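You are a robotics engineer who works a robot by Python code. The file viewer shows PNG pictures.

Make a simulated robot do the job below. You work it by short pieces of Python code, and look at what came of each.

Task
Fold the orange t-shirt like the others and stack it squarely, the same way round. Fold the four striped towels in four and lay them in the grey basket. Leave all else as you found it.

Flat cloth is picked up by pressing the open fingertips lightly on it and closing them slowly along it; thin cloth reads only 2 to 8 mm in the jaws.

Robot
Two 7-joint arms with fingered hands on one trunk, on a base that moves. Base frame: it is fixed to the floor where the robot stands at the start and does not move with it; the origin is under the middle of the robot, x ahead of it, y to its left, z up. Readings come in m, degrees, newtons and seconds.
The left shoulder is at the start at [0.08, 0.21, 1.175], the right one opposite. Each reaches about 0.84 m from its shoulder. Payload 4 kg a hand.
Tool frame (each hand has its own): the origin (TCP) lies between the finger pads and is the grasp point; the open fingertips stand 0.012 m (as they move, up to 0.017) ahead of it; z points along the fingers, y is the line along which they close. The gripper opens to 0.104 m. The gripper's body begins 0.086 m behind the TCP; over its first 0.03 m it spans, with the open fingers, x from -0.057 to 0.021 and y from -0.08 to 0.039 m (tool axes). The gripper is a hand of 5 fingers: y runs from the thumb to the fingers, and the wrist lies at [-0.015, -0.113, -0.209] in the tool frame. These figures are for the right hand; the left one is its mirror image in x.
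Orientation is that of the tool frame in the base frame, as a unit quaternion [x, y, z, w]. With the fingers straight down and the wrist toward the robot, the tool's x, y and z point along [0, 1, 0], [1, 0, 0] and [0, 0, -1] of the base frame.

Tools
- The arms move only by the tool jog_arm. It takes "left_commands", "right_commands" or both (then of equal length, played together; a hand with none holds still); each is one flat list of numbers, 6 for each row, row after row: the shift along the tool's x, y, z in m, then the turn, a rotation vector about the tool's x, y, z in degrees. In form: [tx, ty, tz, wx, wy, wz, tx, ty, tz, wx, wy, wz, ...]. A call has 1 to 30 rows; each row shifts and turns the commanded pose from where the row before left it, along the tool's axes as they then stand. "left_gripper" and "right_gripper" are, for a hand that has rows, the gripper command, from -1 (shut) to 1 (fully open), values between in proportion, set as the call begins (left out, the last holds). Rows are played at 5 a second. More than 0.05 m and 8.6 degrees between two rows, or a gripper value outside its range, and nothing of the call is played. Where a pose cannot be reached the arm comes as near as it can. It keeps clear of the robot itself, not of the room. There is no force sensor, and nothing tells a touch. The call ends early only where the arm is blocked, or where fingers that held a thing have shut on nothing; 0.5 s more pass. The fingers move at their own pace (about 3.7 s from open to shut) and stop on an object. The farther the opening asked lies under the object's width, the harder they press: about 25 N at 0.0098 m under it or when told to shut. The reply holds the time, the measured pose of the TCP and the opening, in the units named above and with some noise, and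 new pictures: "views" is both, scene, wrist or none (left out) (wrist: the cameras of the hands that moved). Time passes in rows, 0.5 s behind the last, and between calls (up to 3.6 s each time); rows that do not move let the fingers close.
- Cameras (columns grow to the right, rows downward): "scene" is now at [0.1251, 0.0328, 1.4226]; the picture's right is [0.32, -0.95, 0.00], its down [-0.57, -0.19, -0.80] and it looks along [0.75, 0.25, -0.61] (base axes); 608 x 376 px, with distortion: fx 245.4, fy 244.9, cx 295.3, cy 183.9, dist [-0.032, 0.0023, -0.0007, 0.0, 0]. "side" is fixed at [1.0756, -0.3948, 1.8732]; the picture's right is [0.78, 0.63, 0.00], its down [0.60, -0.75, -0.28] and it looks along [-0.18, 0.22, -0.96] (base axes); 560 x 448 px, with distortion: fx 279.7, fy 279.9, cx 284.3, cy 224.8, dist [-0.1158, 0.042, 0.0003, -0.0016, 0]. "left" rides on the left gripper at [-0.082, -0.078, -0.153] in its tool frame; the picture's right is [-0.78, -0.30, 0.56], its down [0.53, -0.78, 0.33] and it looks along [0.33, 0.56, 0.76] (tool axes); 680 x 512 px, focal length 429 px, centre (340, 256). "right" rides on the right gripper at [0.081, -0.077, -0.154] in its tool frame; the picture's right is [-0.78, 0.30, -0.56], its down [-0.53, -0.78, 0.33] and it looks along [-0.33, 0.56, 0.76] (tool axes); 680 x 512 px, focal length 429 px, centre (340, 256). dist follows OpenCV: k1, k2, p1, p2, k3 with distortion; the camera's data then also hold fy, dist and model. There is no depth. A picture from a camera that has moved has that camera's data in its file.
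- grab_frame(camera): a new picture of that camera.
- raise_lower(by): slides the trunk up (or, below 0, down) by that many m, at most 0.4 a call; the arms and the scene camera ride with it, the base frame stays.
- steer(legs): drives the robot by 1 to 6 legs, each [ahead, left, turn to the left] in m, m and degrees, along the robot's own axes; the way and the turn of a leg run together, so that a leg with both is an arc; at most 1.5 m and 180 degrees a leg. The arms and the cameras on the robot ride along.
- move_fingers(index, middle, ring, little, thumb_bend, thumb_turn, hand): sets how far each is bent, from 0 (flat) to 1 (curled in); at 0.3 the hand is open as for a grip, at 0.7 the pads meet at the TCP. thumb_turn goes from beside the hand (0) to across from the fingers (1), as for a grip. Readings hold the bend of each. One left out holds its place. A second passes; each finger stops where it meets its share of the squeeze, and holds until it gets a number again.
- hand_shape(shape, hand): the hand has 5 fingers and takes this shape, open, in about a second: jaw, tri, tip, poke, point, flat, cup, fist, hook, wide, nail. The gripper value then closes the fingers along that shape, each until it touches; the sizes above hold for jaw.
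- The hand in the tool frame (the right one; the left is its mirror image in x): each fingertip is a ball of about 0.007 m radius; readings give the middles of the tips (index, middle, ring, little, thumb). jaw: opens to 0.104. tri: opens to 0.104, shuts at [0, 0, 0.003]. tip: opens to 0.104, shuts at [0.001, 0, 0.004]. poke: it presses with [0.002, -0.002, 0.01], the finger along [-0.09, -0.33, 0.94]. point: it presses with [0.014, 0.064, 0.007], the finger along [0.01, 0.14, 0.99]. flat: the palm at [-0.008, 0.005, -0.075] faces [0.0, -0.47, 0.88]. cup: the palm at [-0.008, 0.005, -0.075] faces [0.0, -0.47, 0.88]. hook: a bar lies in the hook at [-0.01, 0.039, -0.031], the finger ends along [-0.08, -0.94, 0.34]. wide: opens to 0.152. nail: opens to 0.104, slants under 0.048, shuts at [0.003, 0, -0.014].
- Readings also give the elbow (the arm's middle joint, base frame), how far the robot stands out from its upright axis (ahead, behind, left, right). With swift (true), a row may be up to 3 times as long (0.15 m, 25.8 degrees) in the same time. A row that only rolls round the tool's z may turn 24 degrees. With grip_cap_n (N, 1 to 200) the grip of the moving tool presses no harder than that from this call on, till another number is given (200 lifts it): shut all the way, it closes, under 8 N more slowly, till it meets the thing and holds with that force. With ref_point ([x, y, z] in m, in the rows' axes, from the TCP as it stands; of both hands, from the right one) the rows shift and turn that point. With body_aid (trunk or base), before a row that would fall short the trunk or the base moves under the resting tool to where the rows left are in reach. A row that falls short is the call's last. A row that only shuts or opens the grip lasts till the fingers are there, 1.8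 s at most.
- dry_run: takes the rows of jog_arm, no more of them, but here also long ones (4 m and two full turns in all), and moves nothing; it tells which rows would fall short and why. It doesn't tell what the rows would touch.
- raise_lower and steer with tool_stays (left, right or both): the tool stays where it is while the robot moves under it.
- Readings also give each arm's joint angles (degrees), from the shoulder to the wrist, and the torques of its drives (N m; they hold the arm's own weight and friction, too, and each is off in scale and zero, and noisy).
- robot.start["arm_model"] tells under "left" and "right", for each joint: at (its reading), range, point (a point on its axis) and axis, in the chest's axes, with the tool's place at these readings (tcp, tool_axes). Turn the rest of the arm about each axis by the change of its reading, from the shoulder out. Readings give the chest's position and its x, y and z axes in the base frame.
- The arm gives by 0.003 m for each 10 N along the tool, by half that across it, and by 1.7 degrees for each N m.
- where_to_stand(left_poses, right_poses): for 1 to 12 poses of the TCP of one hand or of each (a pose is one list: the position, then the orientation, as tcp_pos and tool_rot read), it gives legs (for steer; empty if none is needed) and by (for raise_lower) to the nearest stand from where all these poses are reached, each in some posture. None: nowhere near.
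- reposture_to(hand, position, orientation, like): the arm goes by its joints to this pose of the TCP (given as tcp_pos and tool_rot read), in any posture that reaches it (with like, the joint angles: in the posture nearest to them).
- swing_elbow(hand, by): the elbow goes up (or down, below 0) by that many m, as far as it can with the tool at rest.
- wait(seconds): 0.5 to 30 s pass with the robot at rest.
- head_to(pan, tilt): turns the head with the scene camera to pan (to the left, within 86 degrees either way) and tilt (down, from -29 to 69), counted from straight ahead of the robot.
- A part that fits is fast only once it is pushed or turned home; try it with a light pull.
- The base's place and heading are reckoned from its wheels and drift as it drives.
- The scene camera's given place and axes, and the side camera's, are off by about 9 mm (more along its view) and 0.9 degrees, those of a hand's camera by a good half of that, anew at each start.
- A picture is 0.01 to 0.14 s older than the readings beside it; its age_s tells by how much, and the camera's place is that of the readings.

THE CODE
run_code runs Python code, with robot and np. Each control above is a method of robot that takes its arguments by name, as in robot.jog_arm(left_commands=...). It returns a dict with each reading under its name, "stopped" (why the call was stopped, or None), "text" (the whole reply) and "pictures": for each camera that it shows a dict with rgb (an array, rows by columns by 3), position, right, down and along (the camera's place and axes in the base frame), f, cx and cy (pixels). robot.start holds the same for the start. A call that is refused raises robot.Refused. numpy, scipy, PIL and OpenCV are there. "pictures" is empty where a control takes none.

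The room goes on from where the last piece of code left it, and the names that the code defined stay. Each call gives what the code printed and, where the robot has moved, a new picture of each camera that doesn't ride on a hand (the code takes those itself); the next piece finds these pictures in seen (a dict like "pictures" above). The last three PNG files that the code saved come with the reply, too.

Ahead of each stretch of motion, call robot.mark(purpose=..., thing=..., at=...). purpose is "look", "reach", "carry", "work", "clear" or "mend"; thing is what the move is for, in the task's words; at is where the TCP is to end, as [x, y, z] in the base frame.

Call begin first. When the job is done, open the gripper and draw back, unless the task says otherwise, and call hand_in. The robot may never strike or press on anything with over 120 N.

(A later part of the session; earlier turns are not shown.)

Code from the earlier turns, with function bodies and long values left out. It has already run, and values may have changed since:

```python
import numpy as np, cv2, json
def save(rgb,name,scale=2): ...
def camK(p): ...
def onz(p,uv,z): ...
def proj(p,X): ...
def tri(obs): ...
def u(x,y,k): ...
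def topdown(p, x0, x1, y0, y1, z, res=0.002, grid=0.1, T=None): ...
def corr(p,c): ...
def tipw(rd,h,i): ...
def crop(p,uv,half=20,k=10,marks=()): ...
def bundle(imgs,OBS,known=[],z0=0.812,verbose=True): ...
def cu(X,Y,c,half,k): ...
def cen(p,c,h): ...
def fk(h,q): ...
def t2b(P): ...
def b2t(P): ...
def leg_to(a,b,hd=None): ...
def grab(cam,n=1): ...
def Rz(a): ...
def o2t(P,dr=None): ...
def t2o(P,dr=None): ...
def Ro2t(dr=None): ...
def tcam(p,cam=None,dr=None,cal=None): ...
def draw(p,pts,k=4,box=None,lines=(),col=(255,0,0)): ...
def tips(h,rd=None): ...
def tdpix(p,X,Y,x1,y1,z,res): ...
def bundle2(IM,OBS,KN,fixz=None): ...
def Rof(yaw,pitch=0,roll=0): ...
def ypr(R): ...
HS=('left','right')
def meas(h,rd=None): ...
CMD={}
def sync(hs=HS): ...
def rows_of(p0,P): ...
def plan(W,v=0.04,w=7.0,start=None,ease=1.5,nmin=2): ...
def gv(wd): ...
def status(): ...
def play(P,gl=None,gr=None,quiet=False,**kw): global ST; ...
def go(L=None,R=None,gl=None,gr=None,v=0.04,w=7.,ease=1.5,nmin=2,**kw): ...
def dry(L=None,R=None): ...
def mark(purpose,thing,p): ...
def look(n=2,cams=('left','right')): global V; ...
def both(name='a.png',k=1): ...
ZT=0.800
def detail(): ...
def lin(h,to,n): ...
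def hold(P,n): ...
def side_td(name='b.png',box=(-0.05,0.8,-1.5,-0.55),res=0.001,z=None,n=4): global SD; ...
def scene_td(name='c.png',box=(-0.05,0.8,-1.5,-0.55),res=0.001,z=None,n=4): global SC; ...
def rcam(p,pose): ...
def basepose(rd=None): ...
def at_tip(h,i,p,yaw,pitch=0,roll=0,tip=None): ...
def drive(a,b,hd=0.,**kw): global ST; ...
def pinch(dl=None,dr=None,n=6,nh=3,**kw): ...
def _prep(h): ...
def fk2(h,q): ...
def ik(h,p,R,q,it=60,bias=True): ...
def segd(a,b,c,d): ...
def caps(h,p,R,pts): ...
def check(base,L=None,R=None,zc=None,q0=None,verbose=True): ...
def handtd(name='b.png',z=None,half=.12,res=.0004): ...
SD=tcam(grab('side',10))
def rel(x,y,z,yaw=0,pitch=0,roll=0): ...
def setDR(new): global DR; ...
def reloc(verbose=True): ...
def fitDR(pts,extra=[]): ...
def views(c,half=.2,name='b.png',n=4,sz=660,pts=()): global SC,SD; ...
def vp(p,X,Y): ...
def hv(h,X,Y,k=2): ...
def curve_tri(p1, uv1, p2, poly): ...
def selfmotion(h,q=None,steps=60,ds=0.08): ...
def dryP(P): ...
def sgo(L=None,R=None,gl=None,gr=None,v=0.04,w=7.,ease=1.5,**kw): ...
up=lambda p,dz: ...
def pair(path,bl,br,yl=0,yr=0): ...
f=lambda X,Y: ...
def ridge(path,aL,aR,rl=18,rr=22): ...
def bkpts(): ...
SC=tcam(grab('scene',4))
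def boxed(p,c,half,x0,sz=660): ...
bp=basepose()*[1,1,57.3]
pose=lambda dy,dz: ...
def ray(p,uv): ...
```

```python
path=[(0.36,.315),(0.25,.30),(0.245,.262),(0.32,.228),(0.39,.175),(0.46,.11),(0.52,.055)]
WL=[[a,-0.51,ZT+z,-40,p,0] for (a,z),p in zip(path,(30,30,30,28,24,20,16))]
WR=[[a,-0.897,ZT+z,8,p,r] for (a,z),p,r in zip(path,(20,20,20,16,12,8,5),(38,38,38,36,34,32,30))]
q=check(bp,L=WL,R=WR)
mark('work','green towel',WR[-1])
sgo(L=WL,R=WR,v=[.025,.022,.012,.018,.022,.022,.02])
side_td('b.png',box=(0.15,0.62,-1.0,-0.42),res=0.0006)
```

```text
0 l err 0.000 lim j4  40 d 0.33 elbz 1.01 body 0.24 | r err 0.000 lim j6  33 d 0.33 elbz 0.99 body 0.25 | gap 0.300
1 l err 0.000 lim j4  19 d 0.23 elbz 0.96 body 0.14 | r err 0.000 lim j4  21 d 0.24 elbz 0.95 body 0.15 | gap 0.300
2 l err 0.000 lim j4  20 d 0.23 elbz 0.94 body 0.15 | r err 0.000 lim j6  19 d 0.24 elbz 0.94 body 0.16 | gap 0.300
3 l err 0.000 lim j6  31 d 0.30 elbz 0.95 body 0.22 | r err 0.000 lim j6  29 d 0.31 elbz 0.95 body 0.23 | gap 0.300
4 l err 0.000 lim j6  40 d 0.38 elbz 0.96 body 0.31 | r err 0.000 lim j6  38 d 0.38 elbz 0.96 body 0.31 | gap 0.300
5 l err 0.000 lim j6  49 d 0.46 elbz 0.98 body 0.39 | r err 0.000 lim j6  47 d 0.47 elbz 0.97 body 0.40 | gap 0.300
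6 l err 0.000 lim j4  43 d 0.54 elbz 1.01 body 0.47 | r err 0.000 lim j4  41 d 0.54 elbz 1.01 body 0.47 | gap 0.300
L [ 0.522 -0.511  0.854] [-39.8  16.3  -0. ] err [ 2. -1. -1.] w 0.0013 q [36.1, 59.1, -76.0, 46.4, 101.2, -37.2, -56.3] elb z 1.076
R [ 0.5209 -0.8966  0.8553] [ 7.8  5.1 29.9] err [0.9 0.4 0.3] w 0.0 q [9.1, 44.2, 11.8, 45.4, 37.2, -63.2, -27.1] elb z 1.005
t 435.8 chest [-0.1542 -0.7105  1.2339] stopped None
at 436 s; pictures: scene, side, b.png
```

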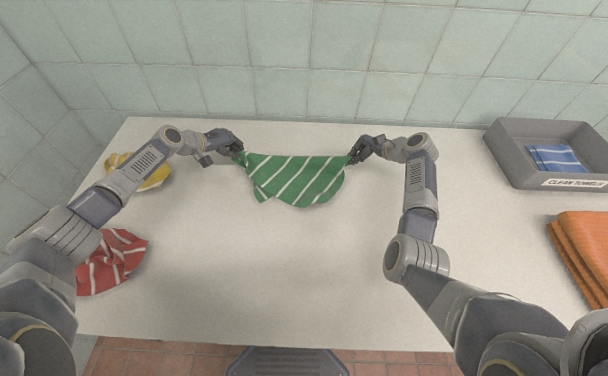

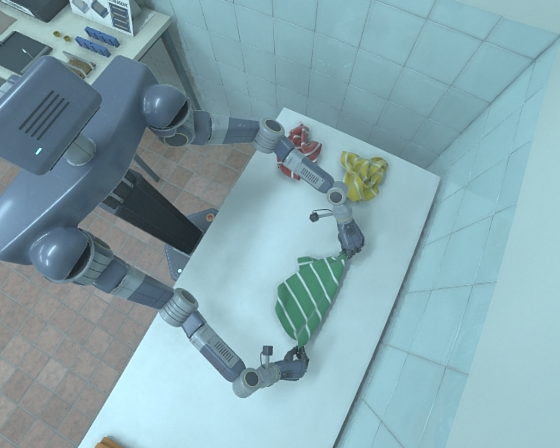

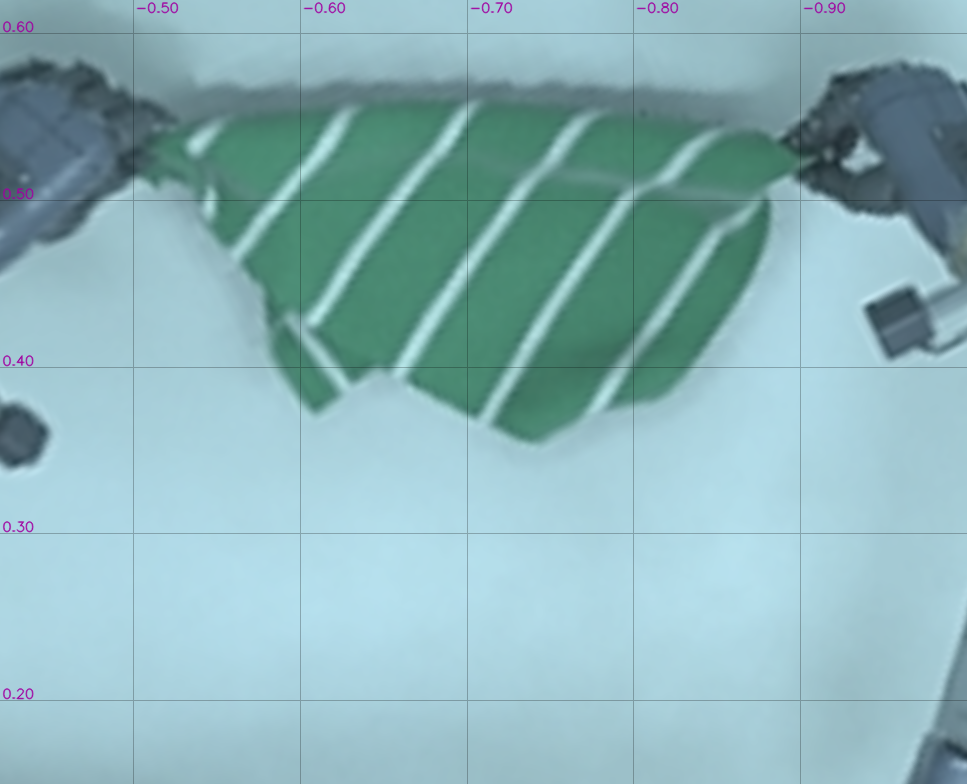

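```python
GL=[0.377,-0.772,ZT+.0135,15,6,0]
mark('reach','green towel second corner',GL)
sgo(L=[[0.522,-0.503,ZT+.056,-40,14,0],[0.522,-0.492,ZT+.068,-38,10,0]],gl=.034,v=.003,quiet=True)
W=[[0.49,-0.53,ZT+.115,-25,8,0],[0.40,-0.72,ZT+.09,8,6,0],up(GL,.035)]
q=check(bp,L=W,R=[CMD['right']]*3)
sgo(L=W,v=.035)
look(2); handtd('b.png',half=.08,res=.00025,z=ZT+.008)
```

```text
0 l err 0.000 lim j6  55 d 0.47 elbz 1.02 body 0.40 | r err 0.000 lim j4  41 d 0.54 elbz 1.01 body 0.47 | gap 0.300
1 l err 0.000 lim j6  37 d 0.44 elbz 0.97 body 0.31 | r err 0.000 lim j4  41 d 0.54 elbz 1.01 body 0.47 | gap 0.102
2 l err 0.000 lim j6  38 d 0.48 elbz 0.97 body 0.31 | r err 0.000 lim j4  41 d 0.54 elbz 1.01 body 0.47 | gap 0.051
L [ 0.3781 -0.7721  0.8485] [15.1  6.2 -0. ] err [ 1.1 -0.1 -0. ] w 0.034 q [-5.6, 60.2, -88.0, 68.4, 17.6, -83.4, 96.1] elb z 1.083
R [ 0.5207 -0.8973  0.8546] [ 7.9  5.1 30. ] err [ 0.7 -0.3 -0.4] w 0.0 q [9.1, 44.2, 11.8, 45.6, 37.2, -63.4, -27.0] elb z 1.004
t 442.2 chest [-0.1544 -0.7118  1.2326] stopped None
at 442 s; pictures: scene, side, b.png
```

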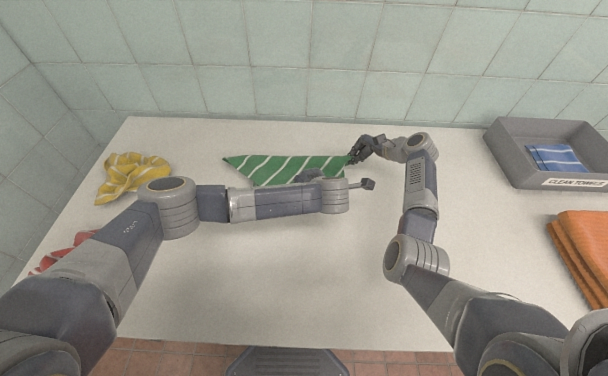

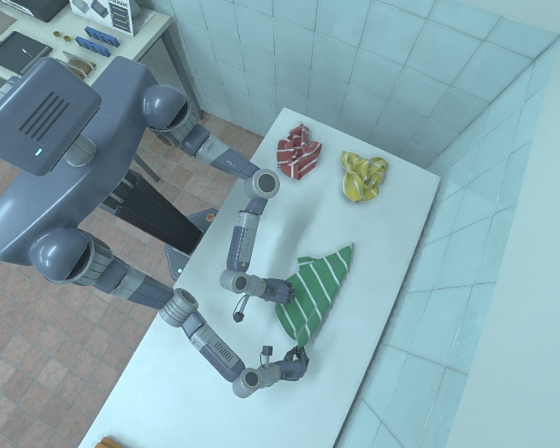

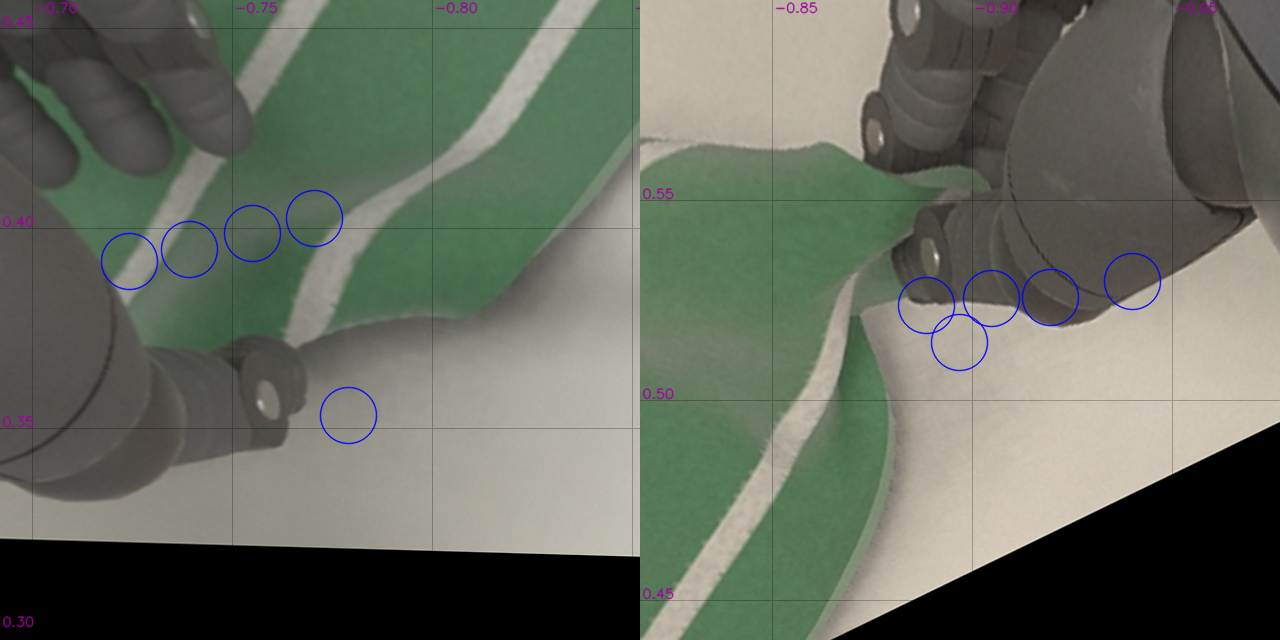

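```python
GL=[0.384,-0.771,ZT+.013,15,6,0]
sgo(L=[GL],v=.012,quiet=True)
pinch(0,None,n=6,nh=2,quiet=True)
sgo(L=[[0.395,-0.755,ZT+.07,10,10,0]],v=.02)
both('a.png')
```

```text
L [ 0.3958 -0.755   0.87  ] [ 9.9  9.8 -0.1] err [ 0.8 -0.  -0. ] w 0.0 q [0.5, 62.1, -91.1, 73.9, 15.6, -80.1, 92.6] elb z 1.093
R [ 0.5207 -0.8971  0.8545] [ 7.9  5.1 30. ] err [ 0.7 -0.1 -0.5] w 0.0 q [9.1, 44.2, 11.8, 45.5, 37.2, -63.3, -27.1] elb z 1.005
t 448.7 chest [-0.1544 -0.7116  1.2333] stopped None
at 449 s; pictures: scene, side, a.png
```

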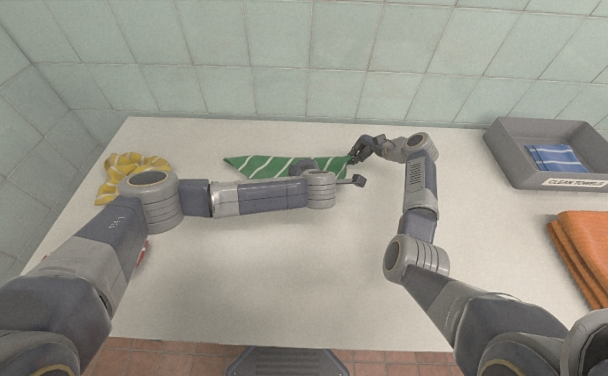

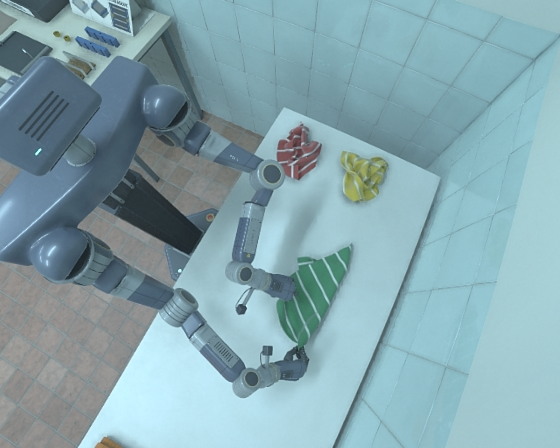

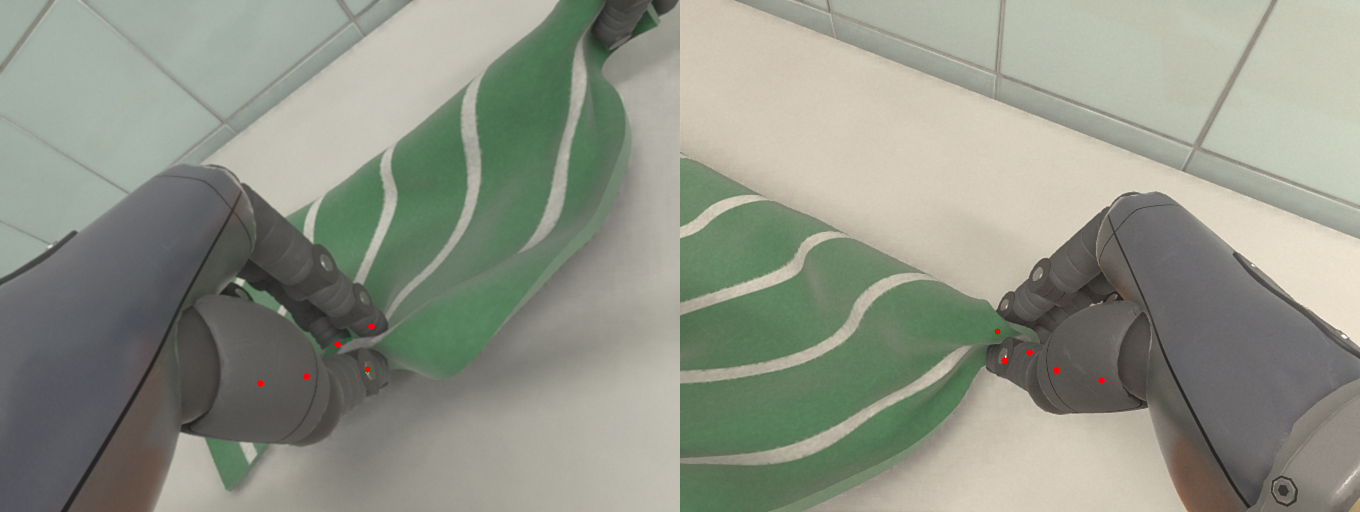

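```python
WL=[[0.45,-0.70,ZT+.19,5,18,-5],[0.52,-0.665,ZT+.33,0,25,-8],[0.56,-0.66,ZT+.435,0,30,-8]]
WR=[[0.52,-0.88,ZT+.18,6,14,28],[0.54,-0.858,ZT+.33,2,24,25],[0.56,-0.856,ZT+.435,0,30,22]]
P=plan({'left':WL,'right':WR},v=.025); print(np.linalg.norm(P['left'][:,:3]-P['right'][:,:3],axis=1).round(3))
mark('carry','green towel',WL[-1])
assert dryP(P); play(P)
```

```text
[0.19  0.191 0.192 0.192 0.193 0.193 0.193 0.193 0.193 0.193 0.193 0.194 0.194 0.194 0.195 0.195 0.196 0.196 0.196]
L [ 0.5604 -0.6597  1.2353] [-0.1 30.2 -7.9] err [0.4 0.3 0.3] w 0.0 q [18.4, 95.7, -71.2, 70.1, 40.6, -60.4, 56.8] elb z 1.257
R [ 0.5599 -0.8555  1.2345] [-0.  30.1 22.1] err [-0.1  0.5 -0.5] w 0.0 q [1.3, 66.6, 5.4, 75.1, 18.6, -74.9, 2.9] elb z 1.096
t 453.6 chest [-0.1538 -0.7109  1.2334] stopped None
at 454 s; pictures: scene, side
```

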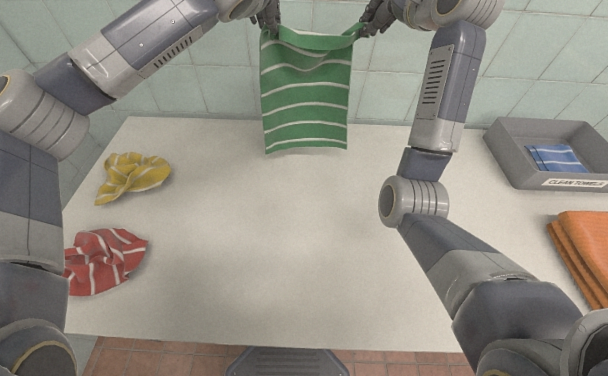

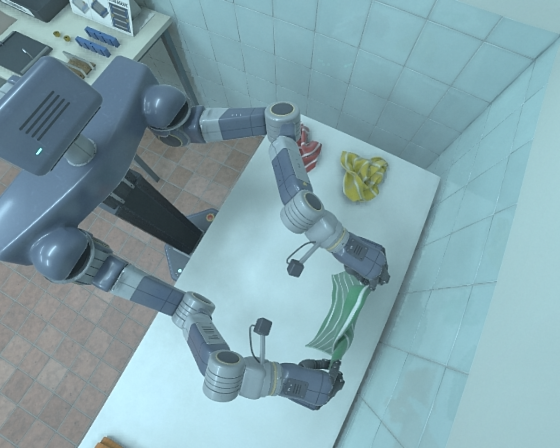

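```python
look(1); save(np.hstack([draw(V[h],tips(h),1) for h in HS]),'a.png',1)
views((0.56,-0.76,ZT+.2),0.28,'c.png',n=1)
```

```text
at 456 s; pictures: a.png, c.png
```

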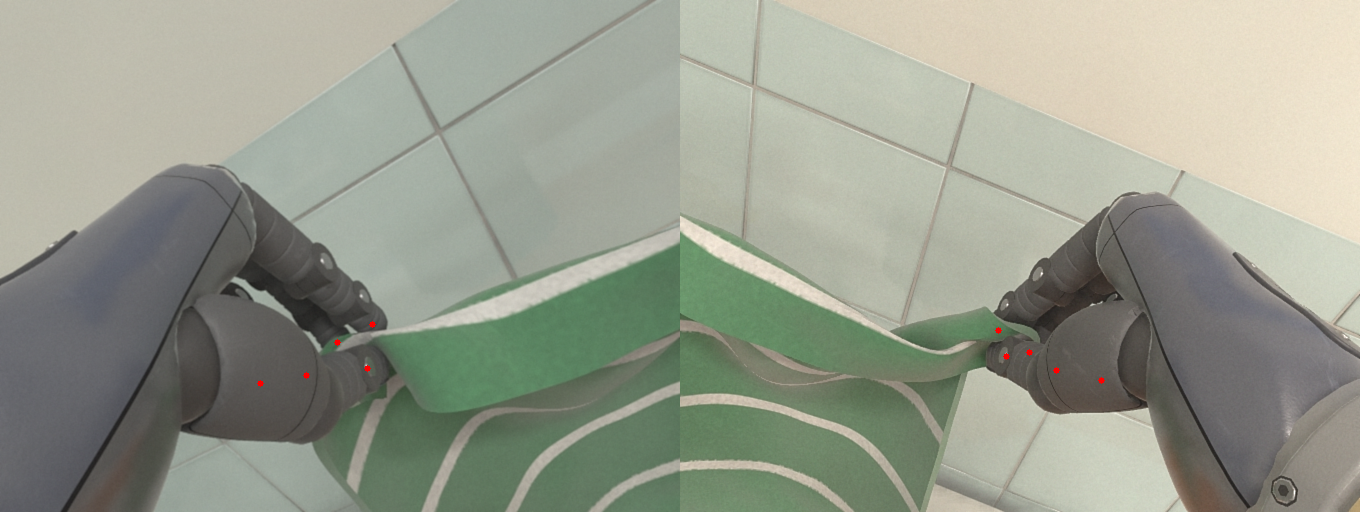

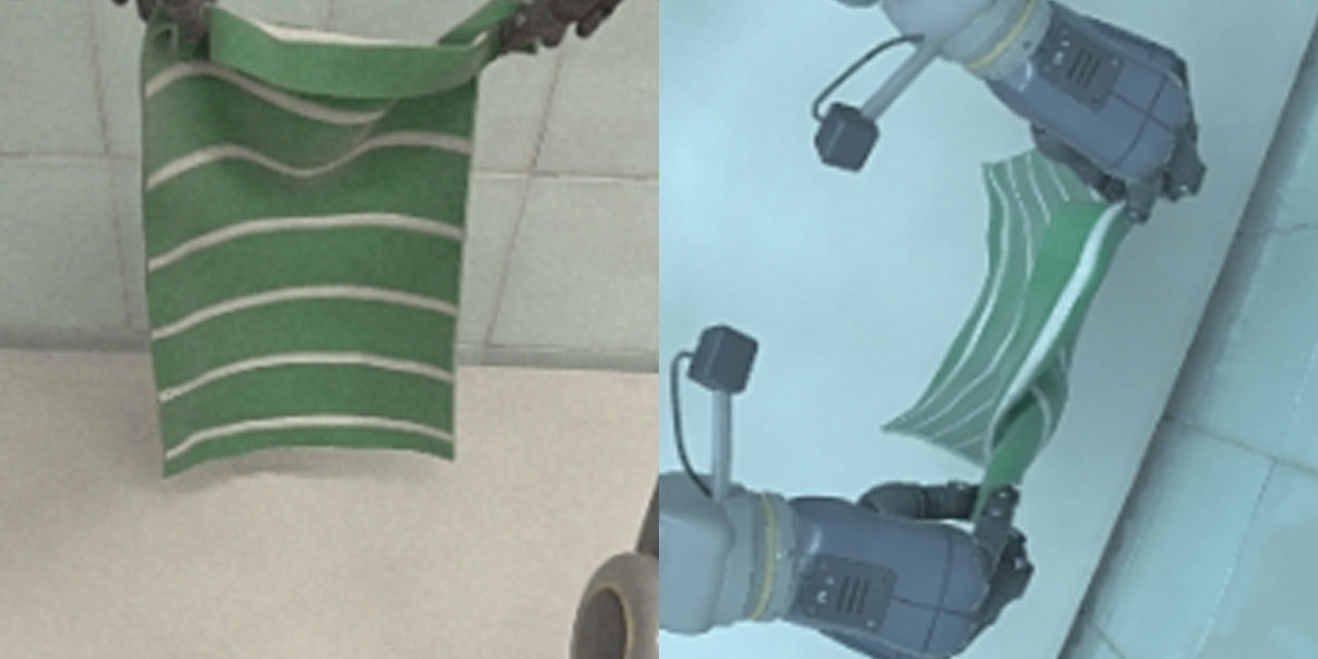

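```python
print(tri([vp(SC,165,477),vp(SD,985,163)]),tri([vp(SC,453,461),vp(SD,882,428)]))
path=[(0.575,.41,30),(0.50,.375,30),(0.42,.315,27),(0.33,.23,20),(0.24,.135,10),(0.155,.04,-4)]
WL=[[a,-0.652,ZT+z,0,p,-8] for a,z,p in path]; WR=[[a,-0.862,ZT+z,0,p,r] for (a,z,p),r in zip(path,(22,22,20,18,16,14))]
q=check(bp,L=WL,R=WR)
mark('work','green towel',WL[-1])
sgo(L=WL,R=WR,v=[.012,.018,.026,.03,.03,.026])
side_td('b.png',box=(0.08,0.62,-1.0,-0.52),res=0.0006)
both('a.png')
```

```text
(array([ 0.5117, -0.6197,  0.8756]), [0.0007, 0.0007]) (array([ 0.5272, -0.8745,  0.8911]), [0.0003, 0.0003])
0 l err 0.000 lim j6  48 d 0.48 elbz 1.12 body 0.38 | r err 0.000 lim j6  47 d 0.47 elbz 1.09 body 0.39 | gap 0.084
1 l err 0.000 lim j6  38 d 0.40 elbz 1.05 body 0.30 | r err 0.000 lim j6  42 d 0.39 elbz 1.03 body 0.31 | gap 0.084
2 l err 0.000 lim j6  33 d 0.33 elbz 0.99 body 0.23 | r err 0.000 lim j4  37 d 0.31 elbz 0.98 body 0.24 | gap 0.078
3 l err 0.000 lim j4  27 d 0.27 elbz 0.94 body 0.17 | r err 0.000 lim j4  22 d 0.24 elbz 0.94 body 0.17 | gap 0.072
4 l err 0.000 lim j4  21 d 0.24 elbz 0.93 body 0.14 | r err 0.000 lim j4  16 d 0.21 elbz 0.94 body 0.14 | gap 0.066
5 l err 0.000 lim j4  25 d 0.25 elbz 0.96 body 0.15 | r err 0.000 lim j4  19 d 0.23 elbz 0.98 body 0.15 | gap 0.060
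L [ 0.156  -0.6526  0.8397] [ 0.1 -3.9 -8.3] err [ 1.  -0.6 -0.3] w 0.0 q [45.9, 53.0, -127.7, 122.9, 5.4, -80.3, 98.8] elb z 1.062
R [ 0.1548 -0.8631  0.8389] [ 0.1 -4.1 13.8] err [-0.2 -1.1 -1.1] w 0.0 q [-1.8, -29.4, 4.1, 128.0, 14.5, -65.5, 2.8] elb z 0.981
t 461.8 chest [-0.1569 -0.7106  1.2326] stopped None
at 462 s; pictures: scene, side, b.png, a.png
```

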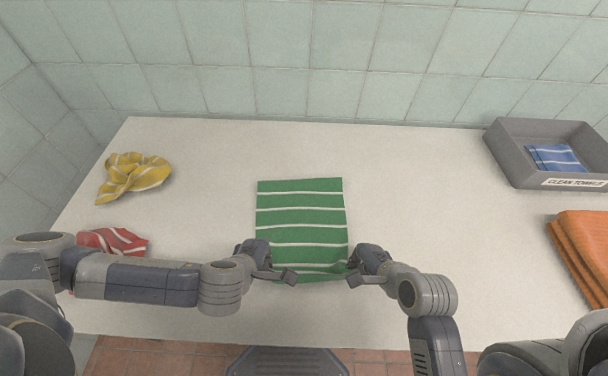

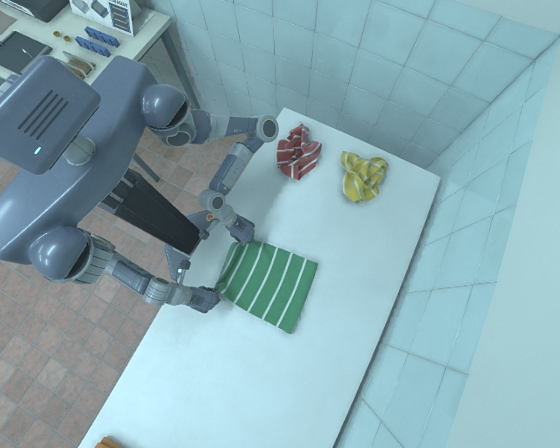

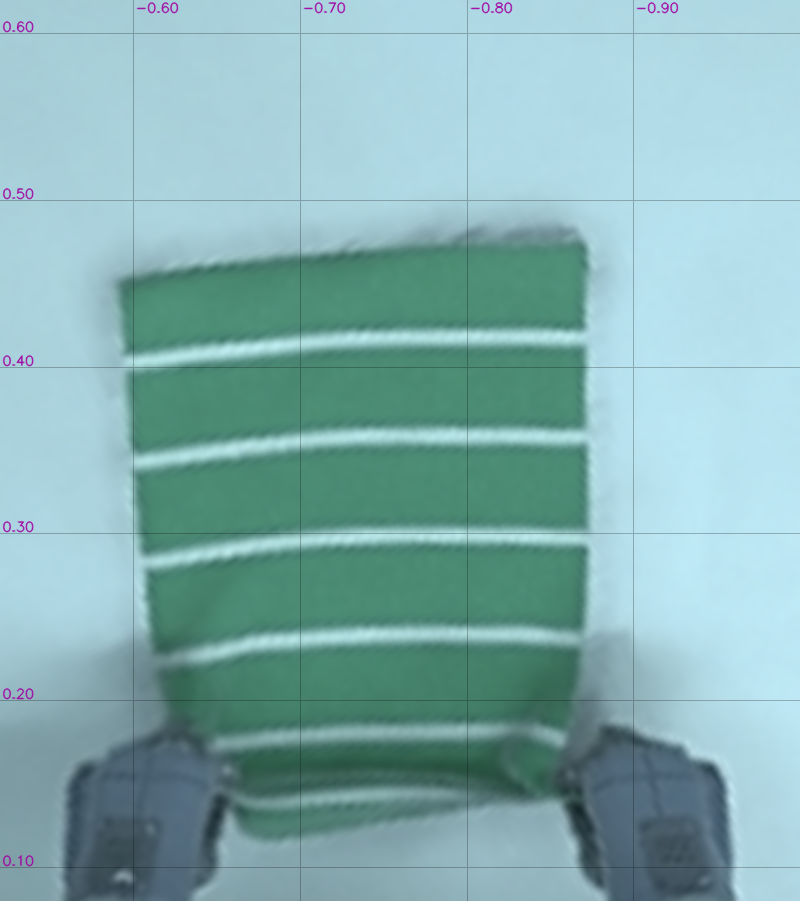

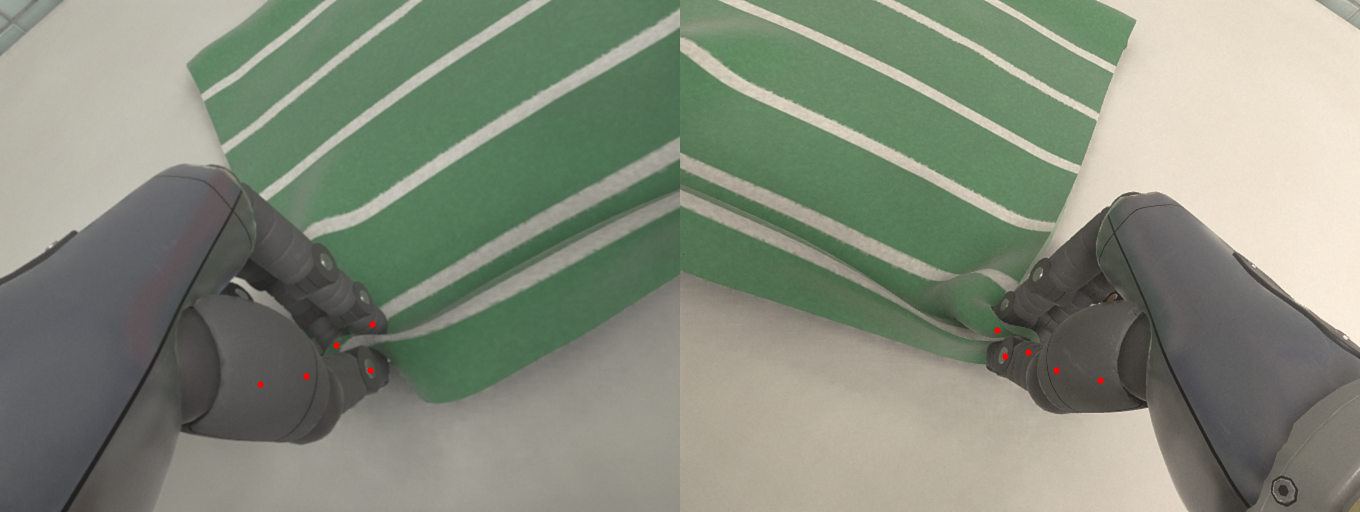

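```python
GL=[0.280,-0.634,ZT+.0115,5,1.6,0]; GR=[0.288,-0.845,ZT+.0115,0,1.6,0]
mark('clear','green towel',[0.15,-0.65,ZT+.08])
sgo(L=[[0.143,-0.648,ZT+.042,0,-7,-8],[0.142,-0.645,ZT+.058,0,-7,-7]],R=[[0.143,-0.868,ZT+.042,0,-7,14],[0.142,-0.872,ZT+.058,0,-7,12]],gl=.052,gr=.052,v=.0035,quiet=True)
mark('reach','green towel middle stripe',GL)
sgo(L=[[0.2,-0.638,ZT+.085,3,-3,-3],up(GL,.03)],R=[[0.2,-0.858,ZT+.085,0,-3,5],up(GR,.03)],v=.03)
look(2); handtd('b.png',half=.08,res=.00025,z=ZT+.004)
```

```text
L [ 0.2802 -0.6345  0.8416] [ 5.   1.6 -0.1] err [ 0.2 -0.5  0.1] w 0.0515 q [35.1, 57.0, -110.2, 105.8, 13.5, -79.9, 89.5] elb z 1.075
R [ 0.2877 -0.8455  0.8406] [ 0.   1.7 -0.4] err [-0.3 -0.5 -0.9] w 0.0515 q [-8.8, -1.9, -4.1, 110.3, -9.6, -70.8, 13.8] elb z 0.934
t 466.3 chest [-0.1562 -0.7105  1.2327] stopped None
at 466 s; pictures: scene, side, b.png
```

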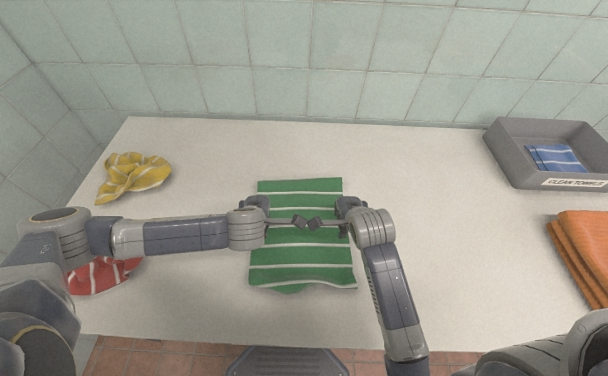

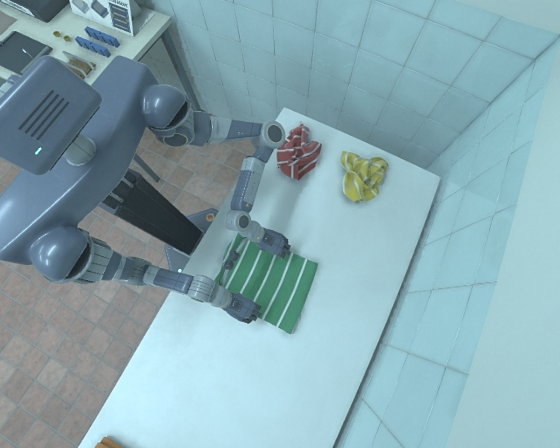

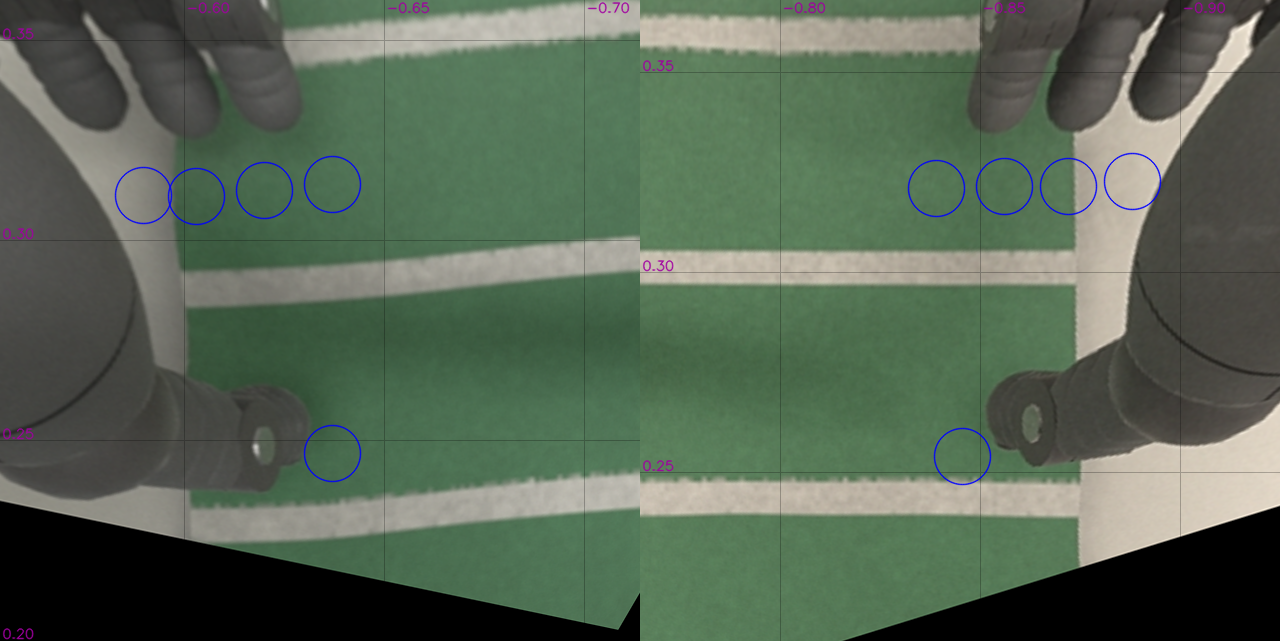

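```python
GL=[0.282,-0.631,ZT+.0115,3,1.6,0]; GR=[0.293,-0.845,ZT+.012,0,1.6,0]
sgo(L=[GL],R=[GR],v=.012,quiet=True)
mark('work','green towel first fold',up(GL,.25))
pinch(0,0,n=8,nh=2,quiet=True)
sgo(L=[up(GL,.05)],R=[up(GR,.05)],v=.018)
look(2); save(np.hstack([draw(V['left'],tips('left'),2,(280,200,620,480)),draw(V['right'],tips('right'),2,(60,200,400,480))]),'a.png',1)
```

```text
L [ 0.2826 -0.6312  0.8614] [ 3.1  2.  -0.1] err [ 0.6 -0.2 -0.1] w 0.0 q [36.4, 59.1, -108.6, 108.6, 15.6, -80.2, 86.8] elb z 1.085
R [ 0.2928 -0.8455  0.8616] [-0.1  1.7 -0.2] err [-0.2 -0.5 -0.4] w 0.0 q [-8.7, 0.8, -4.1, 112.1, -9.1, -75.1, 13.1] elb z 0.933
t 473.6 chest [-0.1559 -0.7106  1.233 ] stopped None
at 474 s; pictures: scene, side, a.png
```

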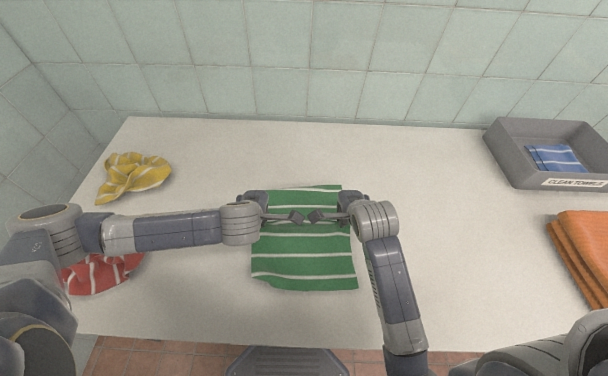

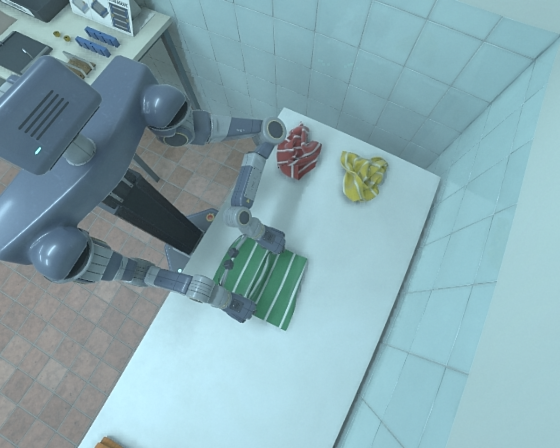

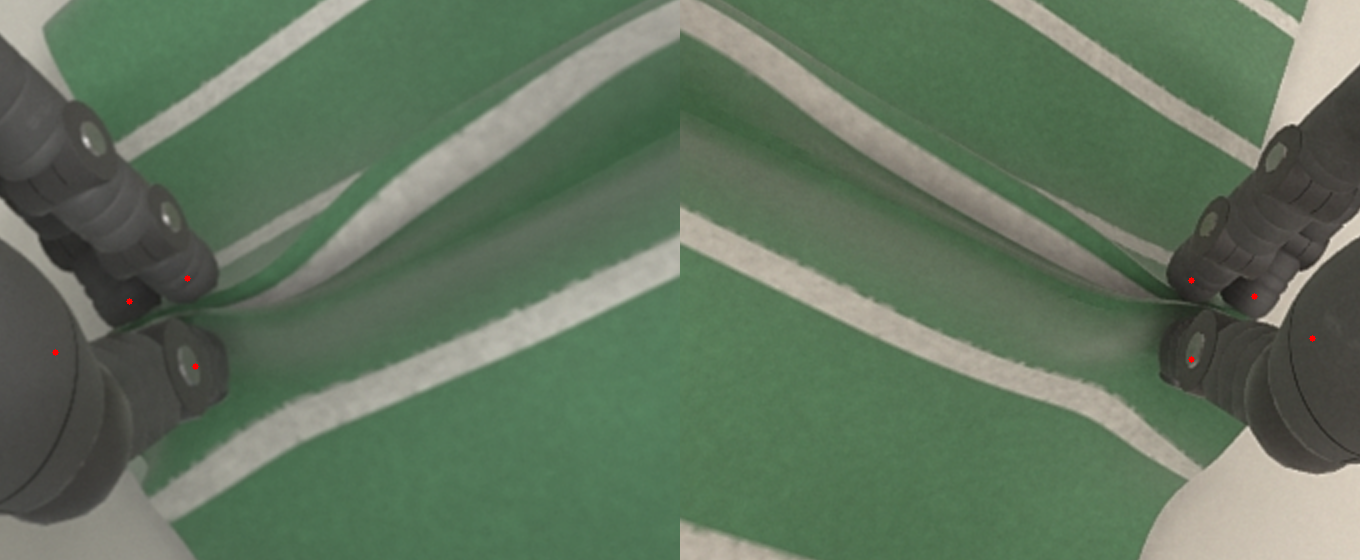

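```python
path=[(0.29,.14,10),(0.33,.225,18),(0.44,.24,20)]
sgo(L=[[a,-0.631,ZT+z,1,p,0] for a,z,p in path],R=[[a+d,-0.846,ZT+z,0,p,0] for (a,z,p),d in zip(path,(.008,.003,0))],v=[.025,.022,.018])
```

```text
L [ 0.4399 -0.632   1.0407] [ 1.2 20.1 -0.1] err [-0.1 -1.   0.7] w 0.0 q [28.7, 77.6, -86.0, 98.3, 24.3, -75.5, 73.4] elb z 1.166
R [ 0.4402 -0.846   1.0402] [-0.  20.1 -0.2] err [0.2 0.  0.2] w 0.0 q [-6.8, 32.7, -2.7, 103.5, -7.9, -79.7, 8.1] elb z 0.969
t 477.3 chest [-0.1549 -0.7106  1.232 ] stopped None
at 478 s; pictures: scene, side
```

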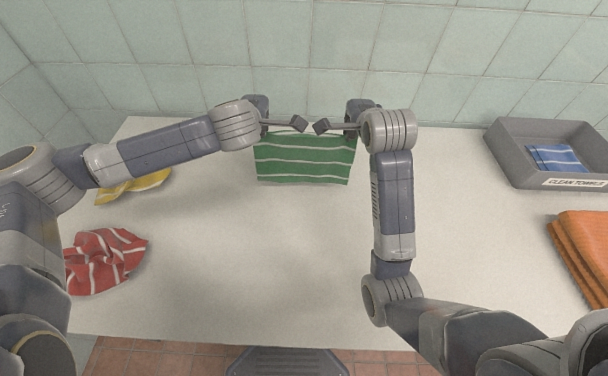

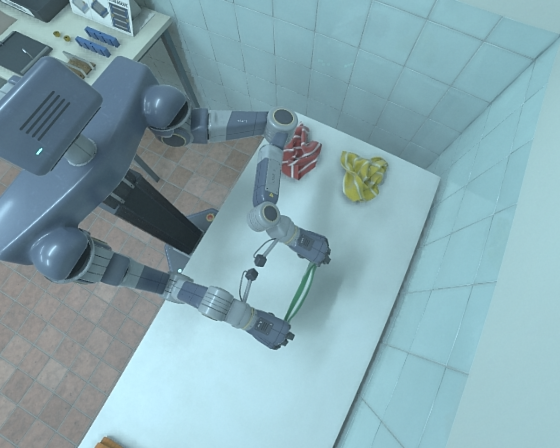

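```python
look(1); save(np.hstack([draw(V[h],tips(h),1) for h in HS]),'a.png',1)
views((0.44,-0.74,ZT+.1),0.19,'c.png',n=1)
```

```text
at 480 s; pictures: a.png, c.png
```

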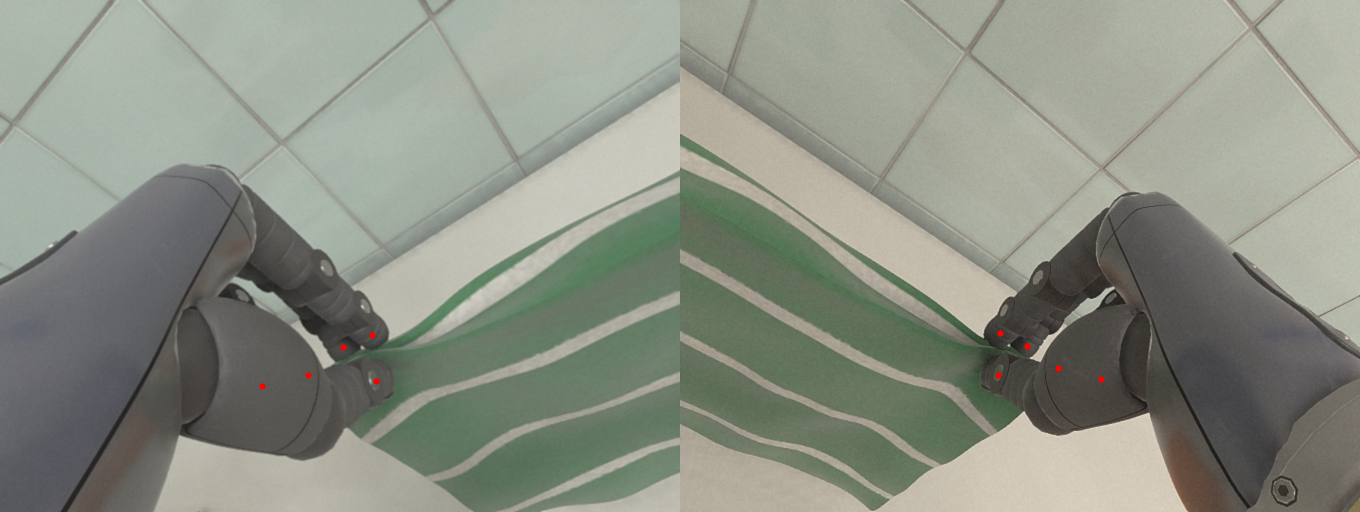

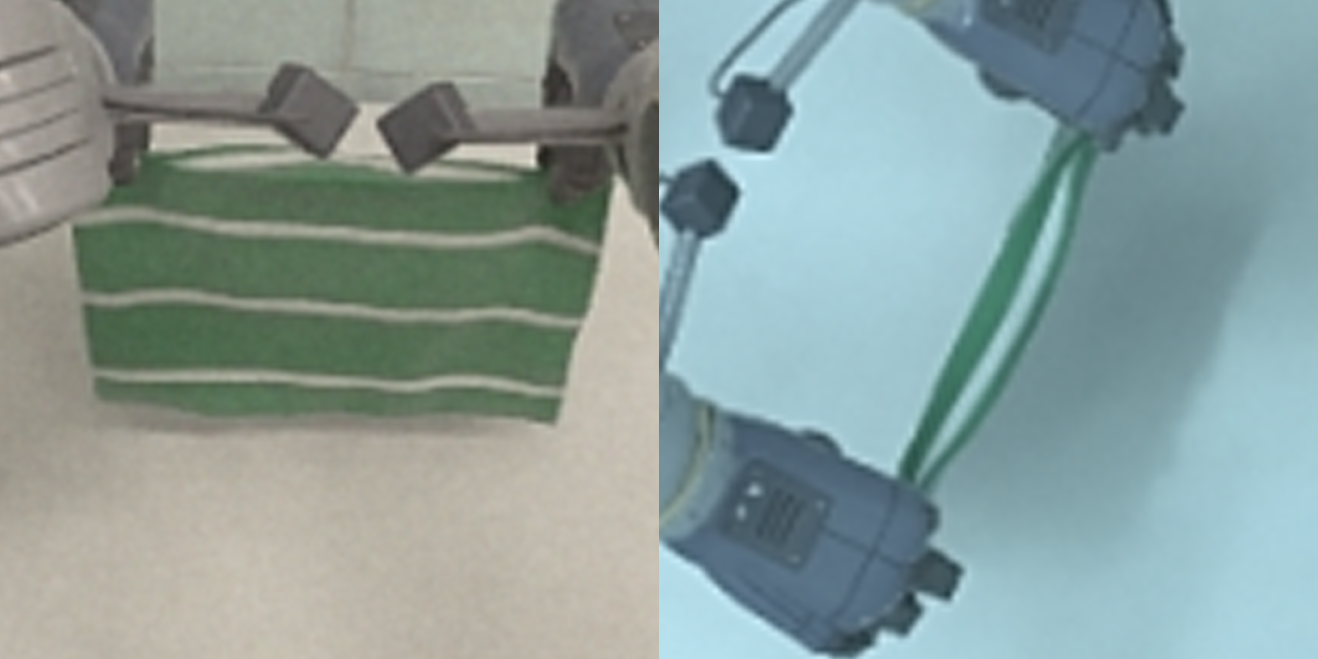

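```python
X,e=tri([vp(SC,556,423),hv('right',194,510,1)]); print(X,e)
zt=.24-(X[2]-ZT); zt=min(max(zt,.18),.205); print(zt)
path=[(0.452,zt+.012,20),(0.39,zt-.012,20),(0.33,zt-.05,17),(0.265,.085,12),(0.2,.03,5)]
mark('work','green towel first fold',[0.2,-0.631,ZT+.03])
sgo(**pair(path,-0.631,-0.846),v=[.012,.016,.02,.022,.02])
side_td('b.png',box=(0.12,0.5,-0.94,-0.54),res=0.0005)
```

```text
[ 0.4333 -0.88    0.8345] [0.0018, 0.0018]
0.205
L [ 0.2012 -0.6322  0.8296] [0.1 5.2 0.1] err [ 1.2 -1.2 -0.4] w 0.0 q [43.1, 51.7, -127.5, 116.9, -3.6, -84.1, 95.9] elb z 1.057
R [ 0.2002 -0.8467  0.8286] [-0.   4.9 -0.3] err [ 0.2 -0.7 -1.4] w 0.0 q [-10.5, -24.3, -7.5, 121.9, -17.5, -58.1, 21.0] elb z 0.968
t 484.9 chest [-0.1565 -0.7107  1.2327] stopped None
at 485 s; pictures: scene, side, b.png
```

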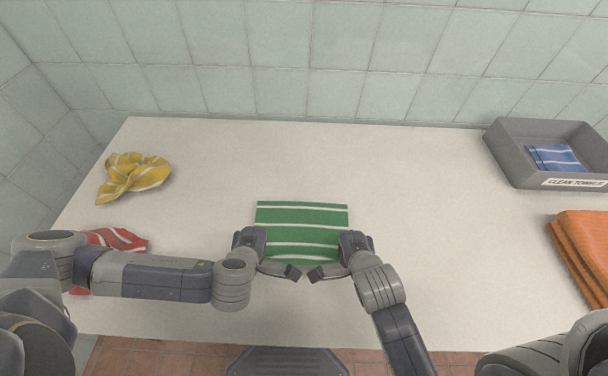

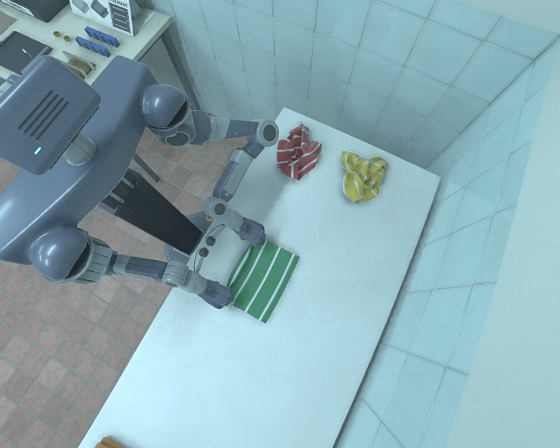

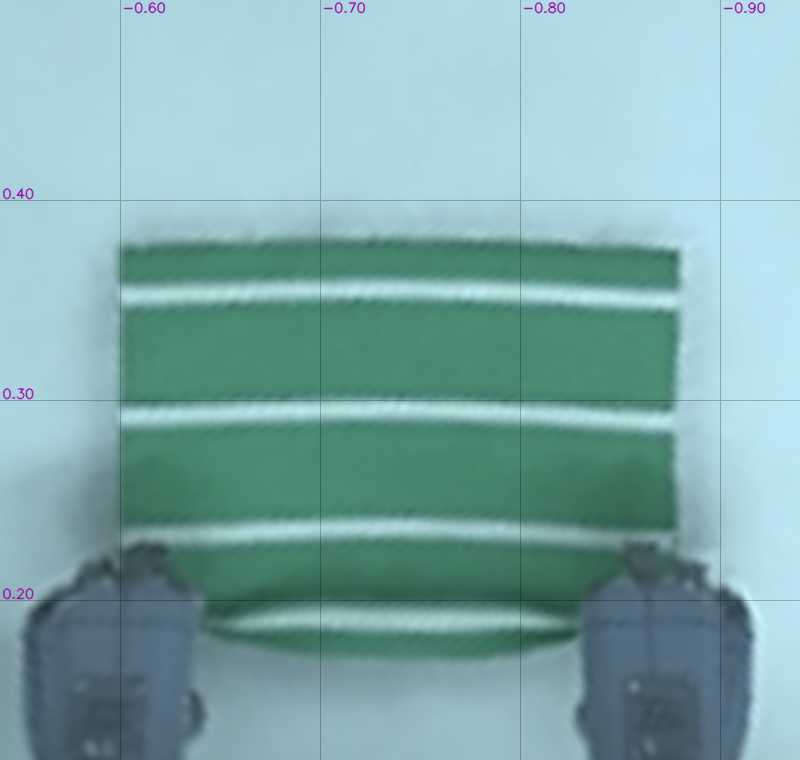

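```python
mark('clear','green towel',[0.16,-0.631,ZT+.07])
path=[(0.18,.03,-1),(0.16,.032,-7),(0.158,.07,-7)]
sgo(**pair(path,-0.631,-0.846),gl=.05,gr=.05,v=[.005,.007,.02])
both('a.png')
side_td('b.png',box=(0.12,0.5,-0.94,-0.54),res=0.0005)
```

```text
L [ 0.1598 -0.6319  0.8691] [ 0.  -6.8 -0.1] err [ 1.8 -0.9 -0.9] w 0.05 q [42.6, 52.8, -116.7, 125.5, 15.1, -92.8, 88.1] elb z 1.058
R [ 0.1581 -0.8465  0.8691] [-0.1 -6.8 -0.2] err [ 0.1 -0.5 -0.9] w 0.05 q [-10.0, -18.5, -9.0, 131.5, -12.5, -84.3, 17.0] elb z 0.954
t 488.2 chest [-0.1566 -0.7107  1.2326] stopped None
at 488 s; pictures: scene, side, a.png, b.png
```

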